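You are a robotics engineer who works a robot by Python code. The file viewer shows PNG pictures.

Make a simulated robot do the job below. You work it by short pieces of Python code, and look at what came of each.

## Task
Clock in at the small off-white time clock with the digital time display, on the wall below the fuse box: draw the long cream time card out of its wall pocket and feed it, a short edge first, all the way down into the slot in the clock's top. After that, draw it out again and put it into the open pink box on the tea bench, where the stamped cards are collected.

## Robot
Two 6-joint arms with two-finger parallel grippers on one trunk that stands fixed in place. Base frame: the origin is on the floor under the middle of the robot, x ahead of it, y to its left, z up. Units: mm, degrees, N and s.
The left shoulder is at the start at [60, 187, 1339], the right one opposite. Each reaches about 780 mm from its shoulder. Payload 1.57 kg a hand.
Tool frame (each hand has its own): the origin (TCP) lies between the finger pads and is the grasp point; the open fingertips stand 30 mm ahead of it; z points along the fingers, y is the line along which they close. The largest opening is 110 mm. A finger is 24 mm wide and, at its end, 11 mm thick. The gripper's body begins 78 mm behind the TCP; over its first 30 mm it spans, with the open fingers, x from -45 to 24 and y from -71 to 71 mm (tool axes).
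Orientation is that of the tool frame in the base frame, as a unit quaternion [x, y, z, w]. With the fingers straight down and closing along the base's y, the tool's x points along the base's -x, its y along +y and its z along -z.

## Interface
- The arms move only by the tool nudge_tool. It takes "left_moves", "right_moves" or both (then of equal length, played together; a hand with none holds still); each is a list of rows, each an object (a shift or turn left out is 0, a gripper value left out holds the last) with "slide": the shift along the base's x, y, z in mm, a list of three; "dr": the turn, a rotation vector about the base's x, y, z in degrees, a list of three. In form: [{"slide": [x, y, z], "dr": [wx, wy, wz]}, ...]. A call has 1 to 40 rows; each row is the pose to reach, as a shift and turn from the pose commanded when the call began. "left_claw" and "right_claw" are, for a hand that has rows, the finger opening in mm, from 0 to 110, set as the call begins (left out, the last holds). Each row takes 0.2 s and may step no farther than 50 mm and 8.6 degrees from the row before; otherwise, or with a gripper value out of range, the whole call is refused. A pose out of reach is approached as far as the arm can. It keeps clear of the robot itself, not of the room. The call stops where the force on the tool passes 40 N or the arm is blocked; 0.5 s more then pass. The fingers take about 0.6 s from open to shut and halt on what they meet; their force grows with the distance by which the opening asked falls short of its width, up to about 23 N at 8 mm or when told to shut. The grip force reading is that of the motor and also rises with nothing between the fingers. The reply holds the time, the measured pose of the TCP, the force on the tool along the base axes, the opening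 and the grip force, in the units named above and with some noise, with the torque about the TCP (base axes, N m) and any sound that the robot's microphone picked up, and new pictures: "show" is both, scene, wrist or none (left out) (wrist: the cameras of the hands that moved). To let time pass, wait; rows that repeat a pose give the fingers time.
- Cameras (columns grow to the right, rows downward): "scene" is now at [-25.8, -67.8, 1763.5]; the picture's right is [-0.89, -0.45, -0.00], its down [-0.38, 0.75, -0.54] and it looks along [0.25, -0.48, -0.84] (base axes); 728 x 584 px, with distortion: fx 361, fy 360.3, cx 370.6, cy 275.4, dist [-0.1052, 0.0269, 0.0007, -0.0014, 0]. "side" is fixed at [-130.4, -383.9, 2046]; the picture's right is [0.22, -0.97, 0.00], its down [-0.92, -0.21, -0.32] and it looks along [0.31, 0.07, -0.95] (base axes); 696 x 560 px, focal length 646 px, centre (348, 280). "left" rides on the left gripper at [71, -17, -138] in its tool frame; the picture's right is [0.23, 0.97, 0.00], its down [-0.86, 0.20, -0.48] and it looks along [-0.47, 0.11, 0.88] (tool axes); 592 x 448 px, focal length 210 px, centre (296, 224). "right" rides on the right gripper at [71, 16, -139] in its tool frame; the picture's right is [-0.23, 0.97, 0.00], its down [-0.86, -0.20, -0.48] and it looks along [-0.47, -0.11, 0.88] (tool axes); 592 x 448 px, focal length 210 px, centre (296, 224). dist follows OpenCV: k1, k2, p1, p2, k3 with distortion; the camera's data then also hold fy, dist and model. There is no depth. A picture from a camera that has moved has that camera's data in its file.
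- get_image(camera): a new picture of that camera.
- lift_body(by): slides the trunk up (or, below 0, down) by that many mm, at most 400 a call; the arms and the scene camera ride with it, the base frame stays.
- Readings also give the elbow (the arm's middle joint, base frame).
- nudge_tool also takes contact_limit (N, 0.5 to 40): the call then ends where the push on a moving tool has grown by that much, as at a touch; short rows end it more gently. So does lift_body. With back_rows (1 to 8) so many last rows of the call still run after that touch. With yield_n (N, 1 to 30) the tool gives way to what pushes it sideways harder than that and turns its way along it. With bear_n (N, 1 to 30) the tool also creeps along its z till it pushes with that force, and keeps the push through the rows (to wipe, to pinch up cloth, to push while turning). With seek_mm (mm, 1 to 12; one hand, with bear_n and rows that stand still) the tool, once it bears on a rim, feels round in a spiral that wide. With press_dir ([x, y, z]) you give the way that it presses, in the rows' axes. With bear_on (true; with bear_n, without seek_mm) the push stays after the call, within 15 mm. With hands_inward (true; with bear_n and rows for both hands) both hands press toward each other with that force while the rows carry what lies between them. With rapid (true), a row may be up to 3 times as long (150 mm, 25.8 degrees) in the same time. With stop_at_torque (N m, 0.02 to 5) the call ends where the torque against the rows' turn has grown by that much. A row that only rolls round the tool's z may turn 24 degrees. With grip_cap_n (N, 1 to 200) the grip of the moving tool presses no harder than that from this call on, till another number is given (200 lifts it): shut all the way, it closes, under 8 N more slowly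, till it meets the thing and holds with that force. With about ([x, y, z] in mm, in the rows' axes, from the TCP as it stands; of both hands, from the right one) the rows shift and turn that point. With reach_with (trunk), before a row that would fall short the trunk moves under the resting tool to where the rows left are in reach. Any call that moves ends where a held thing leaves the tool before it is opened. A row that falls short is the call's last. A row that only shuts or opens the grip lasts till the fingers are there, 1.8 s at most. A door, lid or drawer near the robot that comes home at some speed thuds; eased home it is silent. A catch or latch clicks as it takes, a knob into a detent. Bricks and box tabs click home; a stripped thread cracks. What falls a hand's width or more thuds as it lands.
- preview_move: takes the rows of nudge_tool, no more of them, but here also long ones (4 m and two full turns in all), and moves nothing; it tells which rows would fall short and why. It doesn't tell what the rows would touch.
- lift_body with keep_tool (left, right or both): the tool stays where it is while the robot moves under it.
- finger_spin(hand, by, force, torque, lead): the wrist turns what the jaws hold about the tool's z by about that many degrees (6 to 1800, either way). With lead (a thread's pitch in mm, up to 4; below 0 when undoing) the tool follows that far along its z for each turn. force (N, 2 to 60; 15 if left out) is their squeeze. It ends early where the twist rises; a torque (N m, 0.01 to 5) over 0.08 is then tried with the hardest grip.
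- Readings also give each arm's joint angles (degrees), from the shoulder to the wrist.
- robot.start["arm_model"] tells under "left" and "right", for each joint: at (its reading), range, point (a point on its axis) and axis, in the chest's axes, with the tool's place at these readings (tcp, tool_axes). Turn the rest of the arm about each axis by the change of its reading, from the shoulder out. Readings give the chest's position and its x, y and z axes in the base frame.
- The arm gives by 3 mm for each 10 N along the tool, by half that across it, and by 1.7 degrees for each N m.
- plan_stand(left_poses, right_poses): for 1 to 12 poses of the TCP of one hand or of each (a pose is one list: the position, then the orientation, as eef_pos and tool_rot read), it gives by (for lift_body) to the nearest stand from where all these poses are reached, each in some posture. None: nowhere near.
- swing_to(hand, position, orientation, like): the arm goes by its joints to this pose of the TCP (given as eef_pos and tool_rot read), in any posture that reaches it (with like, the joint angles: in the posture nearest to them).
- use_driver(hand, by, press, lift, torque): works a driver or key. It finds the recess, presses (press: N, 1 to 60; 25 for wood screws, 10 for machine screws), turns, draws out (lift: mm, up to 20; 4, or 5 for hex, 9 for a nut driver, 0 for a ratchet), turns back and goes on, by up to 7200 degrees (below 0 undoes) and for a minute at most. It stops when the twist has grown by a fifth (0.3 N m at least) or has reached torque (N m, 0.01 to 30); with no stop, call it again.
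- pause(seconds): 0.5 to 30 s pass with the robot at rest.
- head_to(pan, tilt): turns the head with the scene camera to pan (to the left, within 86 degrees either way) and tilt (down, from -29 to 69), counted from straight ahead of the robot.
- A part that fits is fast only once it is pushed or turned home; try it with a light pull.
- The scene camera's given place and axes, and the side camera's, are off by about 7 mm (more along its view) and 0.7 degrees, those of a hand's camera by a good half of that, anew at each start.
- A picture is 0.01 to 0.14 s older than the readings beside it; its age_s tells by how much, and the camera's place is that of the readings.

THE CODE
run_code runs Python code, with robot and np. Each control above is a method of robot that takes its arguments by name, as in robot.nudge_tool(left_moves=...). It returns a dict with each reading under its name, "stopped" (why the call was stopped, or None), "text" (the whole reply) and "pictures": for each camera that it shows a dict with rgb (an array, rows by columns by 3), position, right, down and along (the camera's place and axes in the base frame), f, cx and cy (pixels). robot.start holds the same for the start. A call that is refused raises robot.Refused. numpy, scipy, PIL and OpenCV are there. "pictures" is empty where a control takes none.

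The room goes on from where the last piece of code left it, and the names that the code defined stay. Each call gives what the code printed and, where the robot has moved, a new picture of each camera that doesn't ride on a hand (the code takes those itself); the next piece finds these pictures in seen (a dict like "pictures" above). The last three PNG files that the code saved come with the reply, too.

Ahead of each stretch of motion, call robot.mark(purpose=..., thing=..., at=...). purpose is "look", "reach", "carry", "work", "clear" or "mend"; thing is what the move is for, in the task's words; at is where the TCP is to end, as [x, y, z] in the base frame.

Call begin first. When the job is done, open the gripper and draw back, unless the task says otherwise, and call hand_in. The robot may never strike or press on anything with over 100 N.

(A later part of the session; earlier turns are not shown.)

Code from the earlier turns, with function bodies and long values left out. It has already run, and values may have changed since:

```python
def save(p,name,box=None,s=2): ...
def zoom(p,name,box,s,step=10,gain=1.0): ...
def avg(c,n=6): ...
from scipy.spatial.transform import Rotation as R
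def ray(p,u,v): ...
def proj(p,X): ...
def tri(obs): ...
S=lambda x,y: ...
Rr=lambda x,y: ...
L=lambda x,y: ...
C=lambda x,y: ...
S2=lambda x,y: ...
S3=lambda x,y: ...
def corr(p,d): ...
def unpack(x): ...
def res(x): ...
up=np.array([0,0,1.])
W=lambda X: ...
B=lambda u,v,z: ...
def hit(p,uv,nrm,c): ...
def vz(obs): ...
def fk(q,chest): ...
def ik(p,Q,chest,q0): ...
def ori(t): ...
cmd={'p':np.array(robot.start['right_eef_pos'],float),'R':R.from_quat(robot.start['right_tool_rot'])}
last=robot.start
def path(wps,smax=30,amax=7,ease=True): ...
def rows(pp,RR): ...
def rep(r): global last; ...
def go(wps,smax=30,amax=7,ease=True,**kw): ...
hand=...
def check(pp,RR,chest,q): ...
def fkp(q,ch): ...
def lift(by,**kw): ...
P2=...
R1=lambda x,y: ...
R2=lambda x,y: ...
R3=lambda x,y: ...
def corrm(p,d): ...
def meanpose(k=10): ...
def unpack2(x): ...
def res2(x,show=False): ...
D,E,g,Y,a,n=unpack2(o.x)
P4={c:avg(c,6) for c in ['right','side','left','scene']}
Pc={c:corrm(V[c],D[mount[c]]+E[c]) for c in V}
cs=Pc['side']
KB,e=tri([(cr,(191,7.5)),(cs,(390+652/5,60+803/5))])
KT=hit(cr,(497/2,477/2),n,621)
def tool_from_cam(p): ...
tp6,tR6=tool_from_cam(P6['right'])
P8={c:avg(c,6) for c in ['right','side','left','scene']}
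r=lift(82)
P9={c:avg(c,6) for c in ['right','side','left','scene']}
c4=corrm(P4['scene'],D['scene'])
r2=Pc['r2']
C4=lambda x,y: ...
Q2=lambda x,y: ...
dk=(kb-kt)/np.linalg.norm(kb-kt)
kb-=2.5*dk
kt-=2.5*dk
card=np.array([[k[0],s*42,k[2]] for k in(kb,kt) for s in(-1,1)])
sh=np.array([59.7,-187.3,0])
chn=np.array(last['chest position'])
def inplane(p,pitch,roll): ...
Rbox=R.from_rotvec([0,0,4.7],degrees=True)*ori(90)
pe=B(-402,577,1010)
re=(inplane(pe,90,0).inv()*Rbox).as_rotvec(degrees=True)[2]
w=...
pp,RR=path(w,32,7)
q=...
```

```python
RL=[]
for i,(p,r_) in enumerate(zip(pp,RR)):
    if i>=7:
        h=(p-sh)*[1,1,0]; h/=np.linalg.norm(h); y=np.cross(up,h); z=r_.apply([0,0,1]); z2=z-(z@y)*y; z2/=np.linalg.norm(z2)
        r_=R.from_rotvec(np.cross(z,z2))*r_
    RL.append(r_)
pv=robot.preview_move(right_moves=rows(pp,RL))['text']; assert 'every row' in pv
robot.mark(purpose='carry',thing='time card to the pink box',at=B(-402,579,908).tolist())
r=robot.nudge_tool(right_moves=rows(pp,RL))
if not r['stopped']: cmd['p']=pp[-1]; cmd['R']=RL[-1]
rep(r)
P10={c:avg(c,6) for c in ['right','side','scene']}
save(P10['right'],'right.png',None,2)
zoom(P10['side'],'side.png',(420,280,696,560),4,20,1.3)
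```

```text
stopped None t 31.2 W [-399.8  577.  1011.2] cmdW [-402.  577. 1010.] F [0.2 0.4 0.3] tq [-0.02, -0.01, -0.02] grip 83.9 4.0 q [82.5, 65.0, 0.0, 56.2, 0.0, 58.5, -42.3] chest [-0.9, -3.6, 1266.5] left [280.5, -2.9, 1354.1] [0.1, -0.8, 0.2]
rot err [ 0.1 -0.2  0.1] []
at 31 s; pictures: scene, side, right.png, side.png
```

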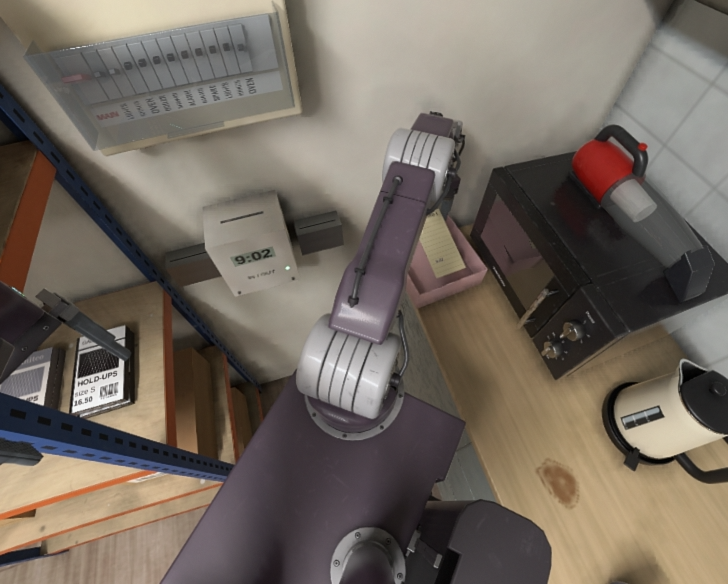

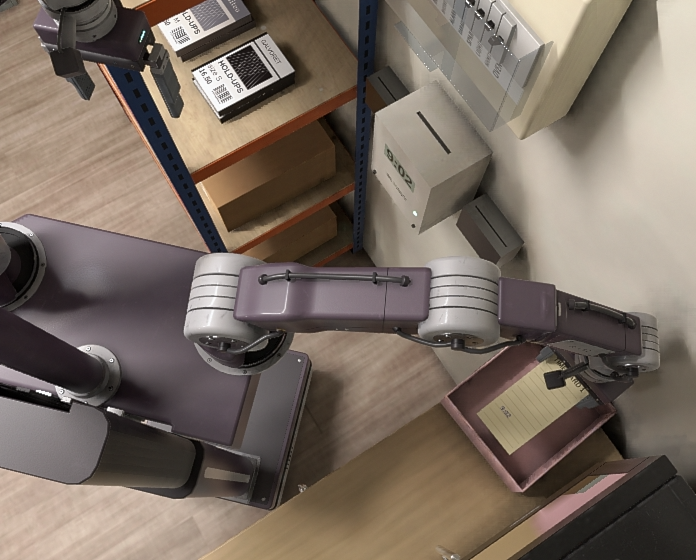

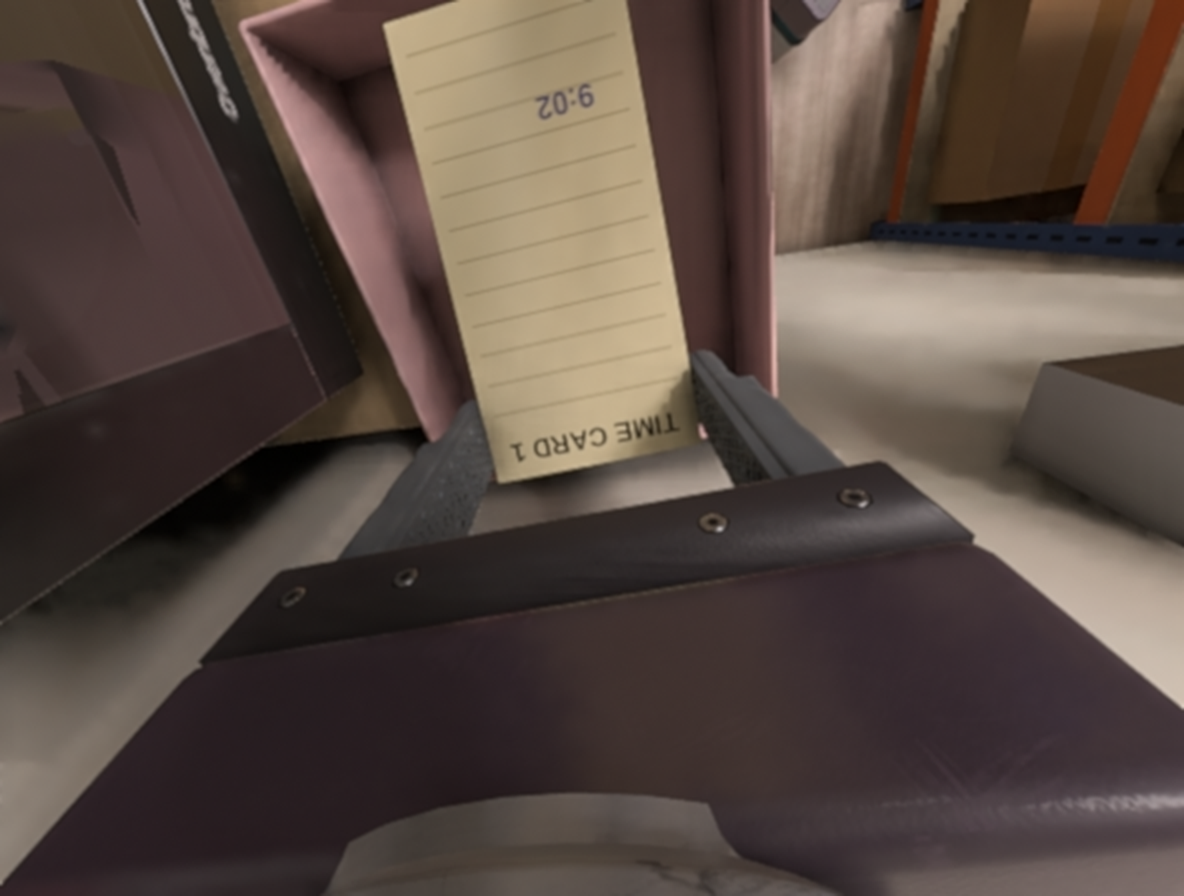

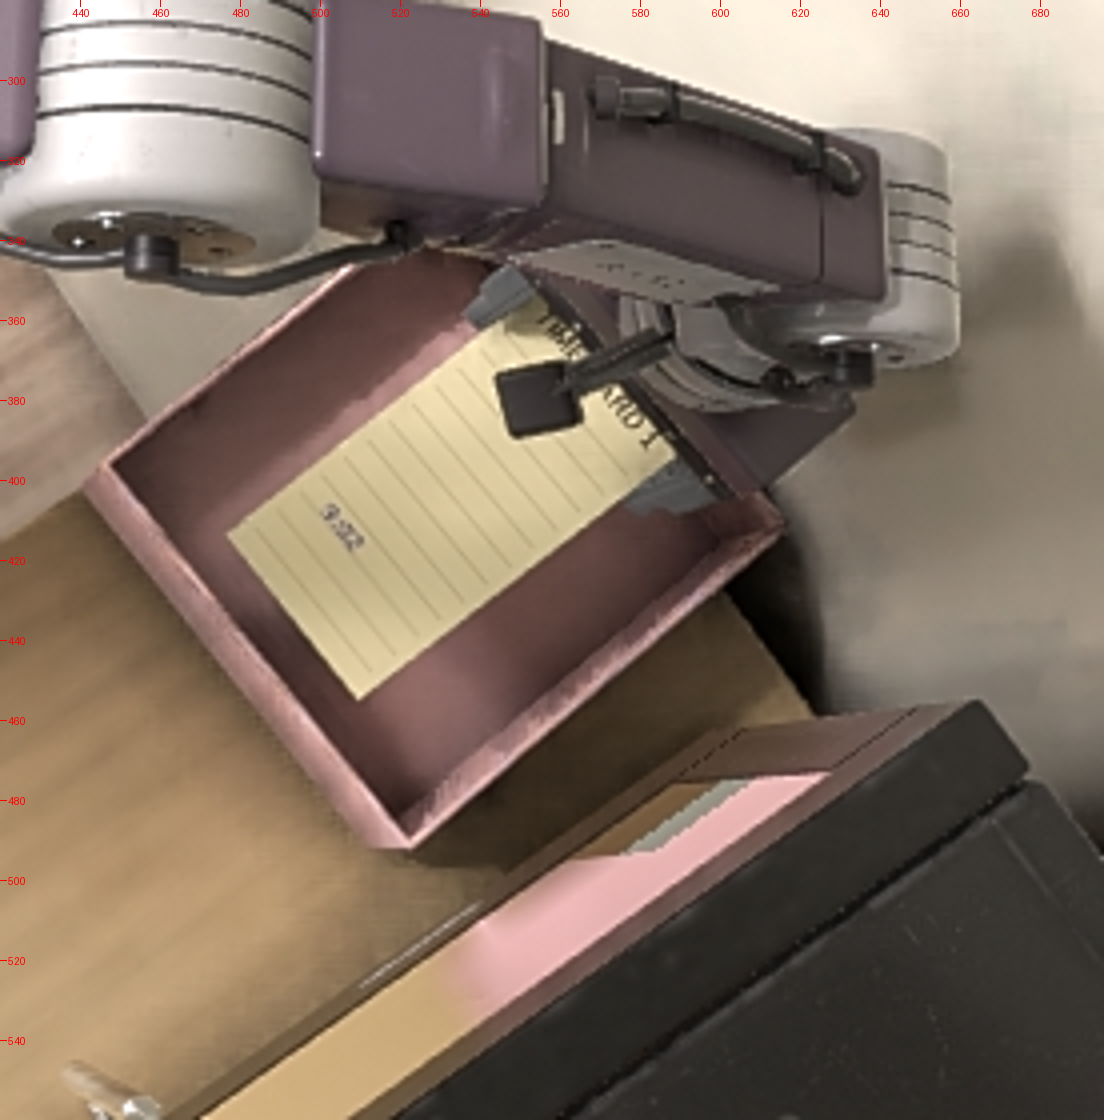

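```python
cr=corrm(P10['right'],D['right'])
Z,e=tri([(cr,(192,12)),(cs,(420+358/4,280+700/4))]); print('card corner',W(Z),e,'box corner',W(hit(cr,(123.5,14),up,930)))
assert W(Z)[1]>431
w=[(B(-403,577,932),Rbox),(B(-402.5,582.5,907),Rbox)]
pp,RR=path(w,13,5); pv=robot.preview_move(right_moves=rows(pp,RR))['text']; print(pv); assert 'every row' in pv
robot.mark(purpose='carry',thing='time card into the pink box',at=w[-1][0].tolist())
r=go(w,13,5)
P11={c:avg(c,4) for c in ['right','side','scene']}
save(P11['right'],'right.png',None,2)
zoom(P11['side'],'side.png',(420,280,696,560),4,20,1.3)
```

```text
card corner [-454.4  437.8  945.4] [array([0., 0.]), array([-0.,  0.])] box corner [-511.6  426.1  930. ]
every row is in reach
stopped None t 33.8 W [-402.6  581.1  905.9] cmdW [-402.5  582.5  907. ] F [ 0.2 -0.6  0.4] tq [0.07, 0.01, -0.02] grip 83.9 4.0 q [82.2, 82.4, 0.0, 43.5, -0.1, 54.1, -41.9] chest [-0.8, -3.7, 1266.5] left [280.5, -3.1, 1354.1] [-0.1, 0.0, 0.5]
rot err [ 0.1 -0.2  0.1] []
at 34 s; pictures: scene, side, right.png, side.png
```

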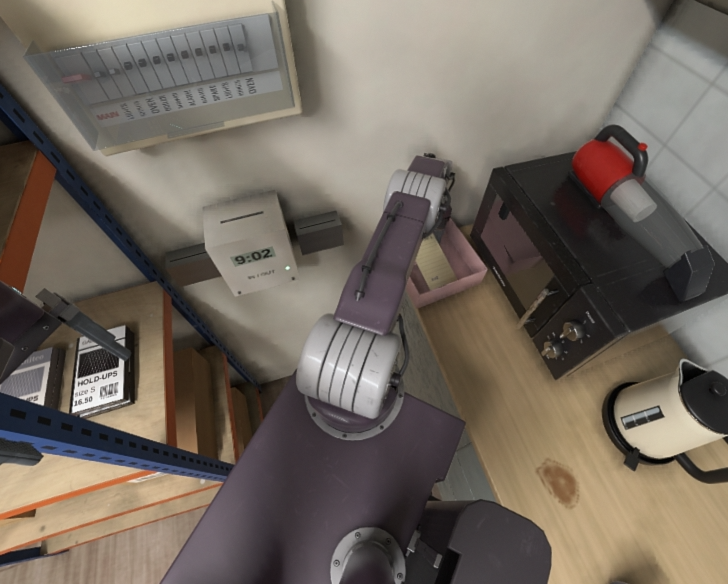

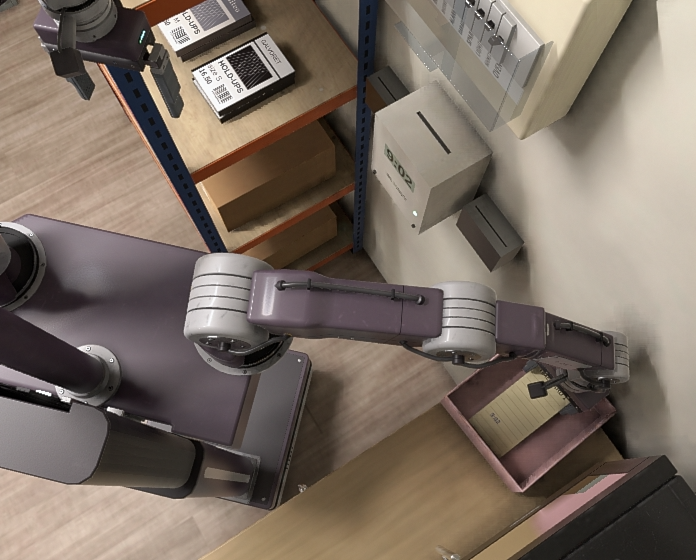

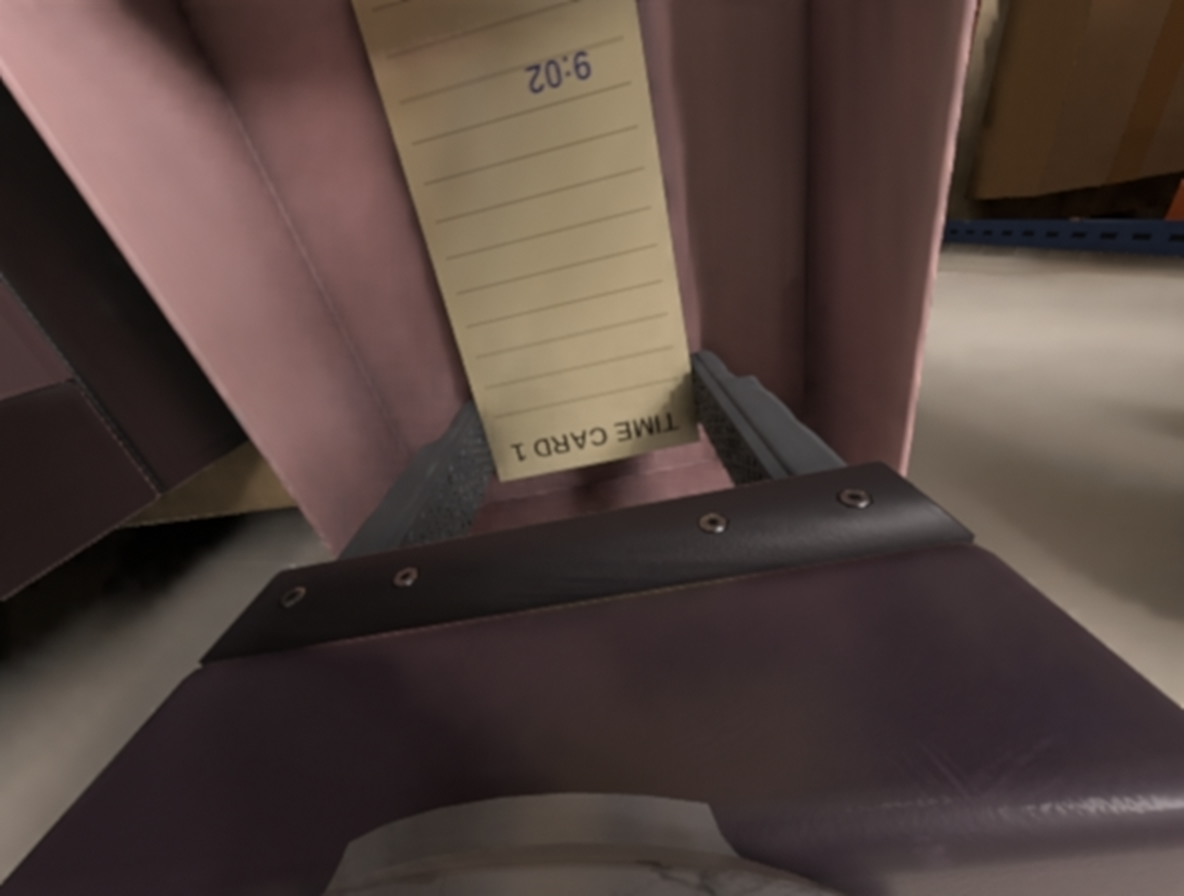

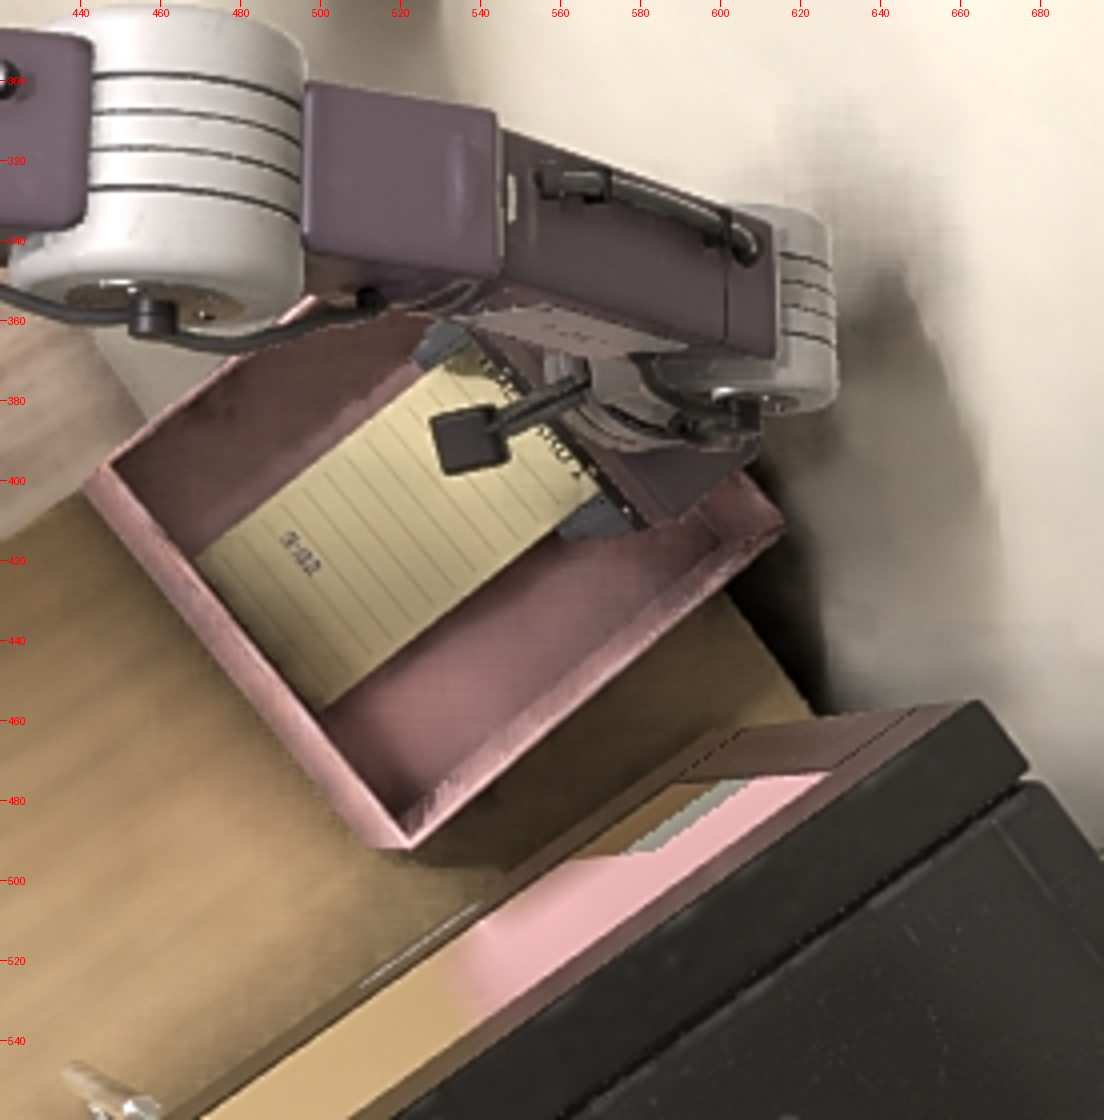

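```python
w=[(B(-400,575,985),Rbox),(B(-320,470,1110),Rbox)]
pp,RR=path(w,32,7); pv=robot.preview_move(right_moves=rows(pp,RR))['text']; print(pv); assert 'every row' in pv
robot.mark(purpose='clear',thing='time card',at=w[-1][0].tolist())
r=robot.nudge_tool(right_moves=[{}],right_claw=110); rep(r)
assert r['right_grip_width']>100 and not r['stopped']
r=go(w,32,7)
P12={c:avg(c,4) for c in ['right','side','scene']}
save(P12['right'],'right.png',None,2)
zoom(P12['side'],'side.png',(420,300,696,560),4,20,1.3)
```

```text
every row is in reach
stopped None t 34.5 W [-402.5  581.4  905.9] cmdW [-402.5  582.5  907. ] F [-0.4 -0.3 -0.6] tq [-0.01, 0.04, 0.0] grip 110.0 0.1 q [82.2, 82.5, 0.0, 43.1, -0.1, 54.4, -41.9] chest [-0.8, -3.6, 1266.5] left [280.5, -3.0, 1354.0] [-0.1, -0.3, 1.3]
rot err [ 0.1 -0.   0.1] []
stopped None t 37.0 W [-319.2  470.1 1111.1] cmdW [-320.  470. 1110.] F [-0.6 -0.   0.1] tq [0.01, 0.02, 0.05] grip 110.0 0.0 q [82.5, 28.3, 0.0, 104.9, -0.1, 46.5, -42.2] chest [-0.4, -1.0, 1266.1] left [280.2, -2.5, 1354.1] [0.4, 0.1, 1.0]
rot err [-0.1 -0.2  0.1] []
at 37 s; pictures: scene, side, right.png, side.png
```

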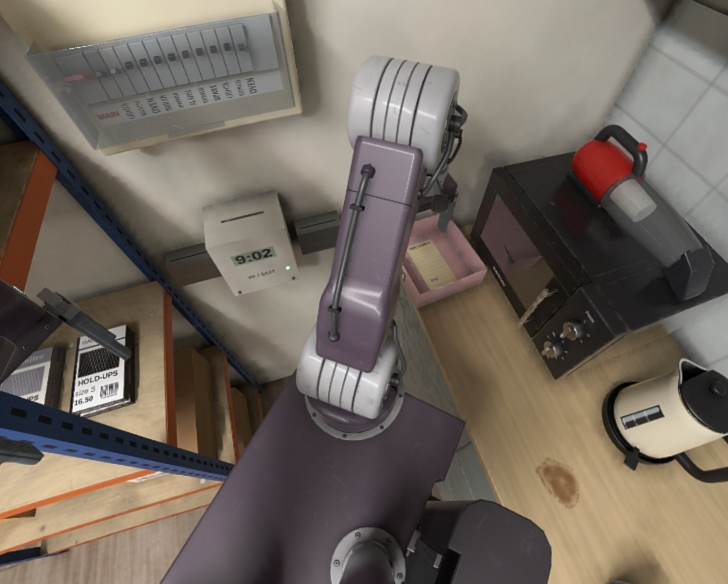

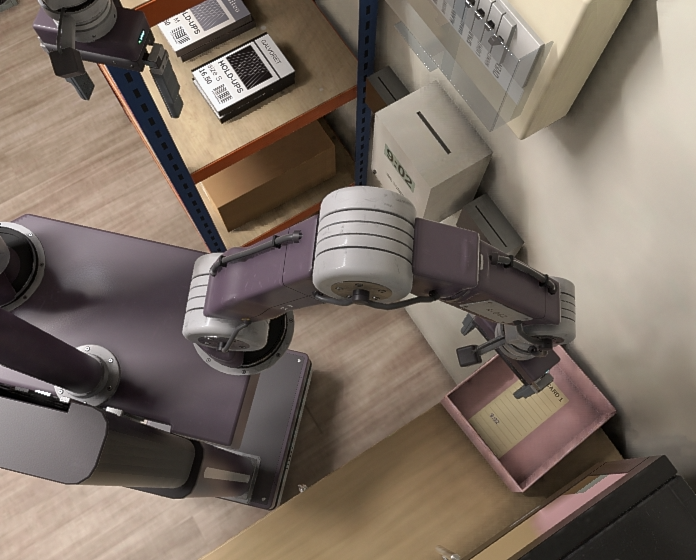

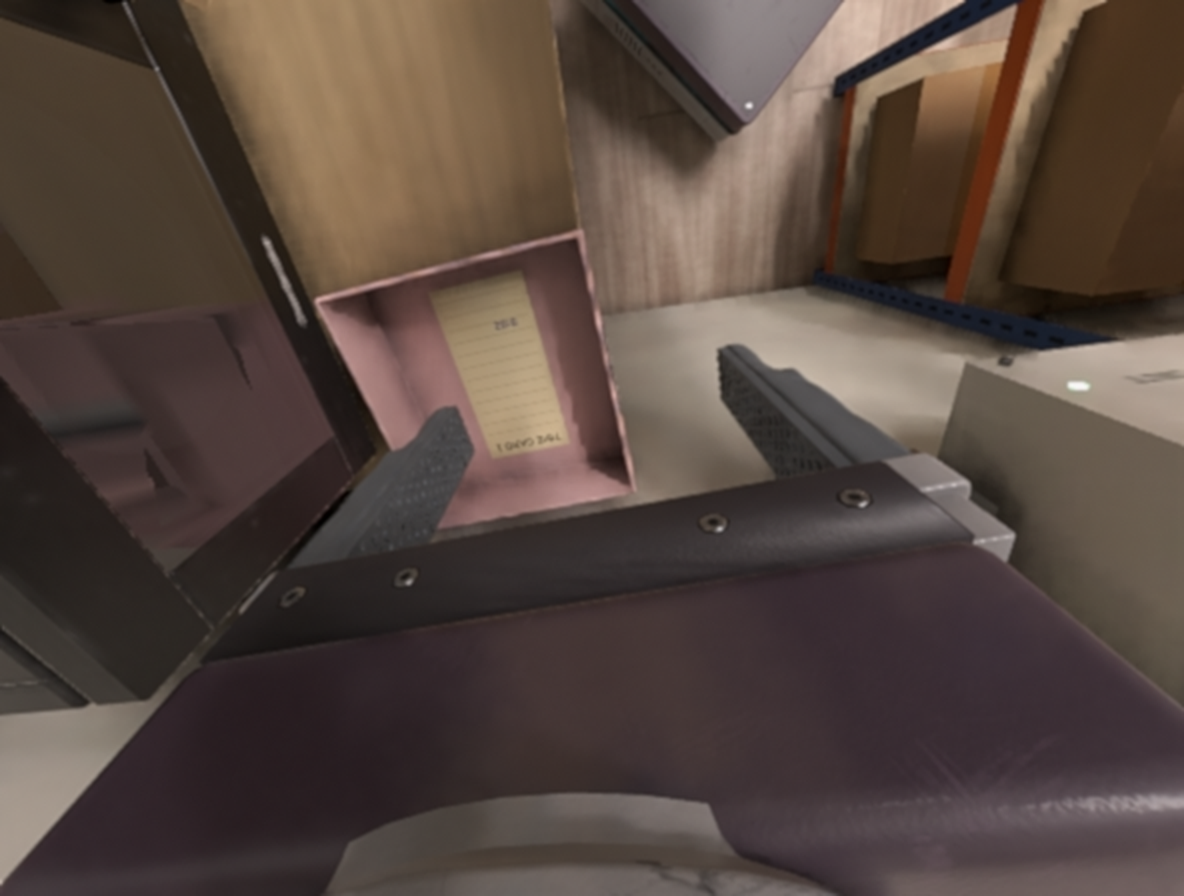

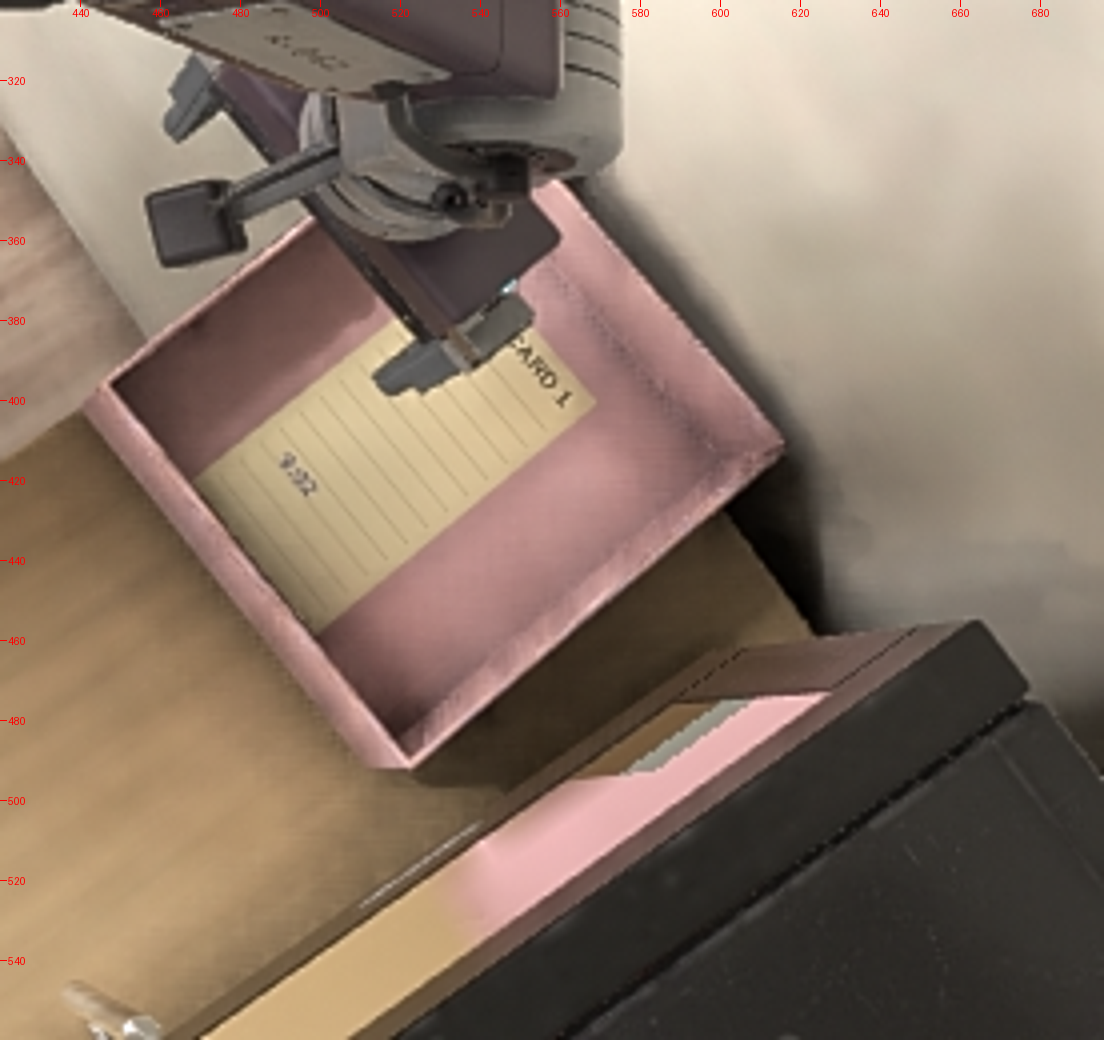

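Request:
hand_in()

```text
Handed in.
```

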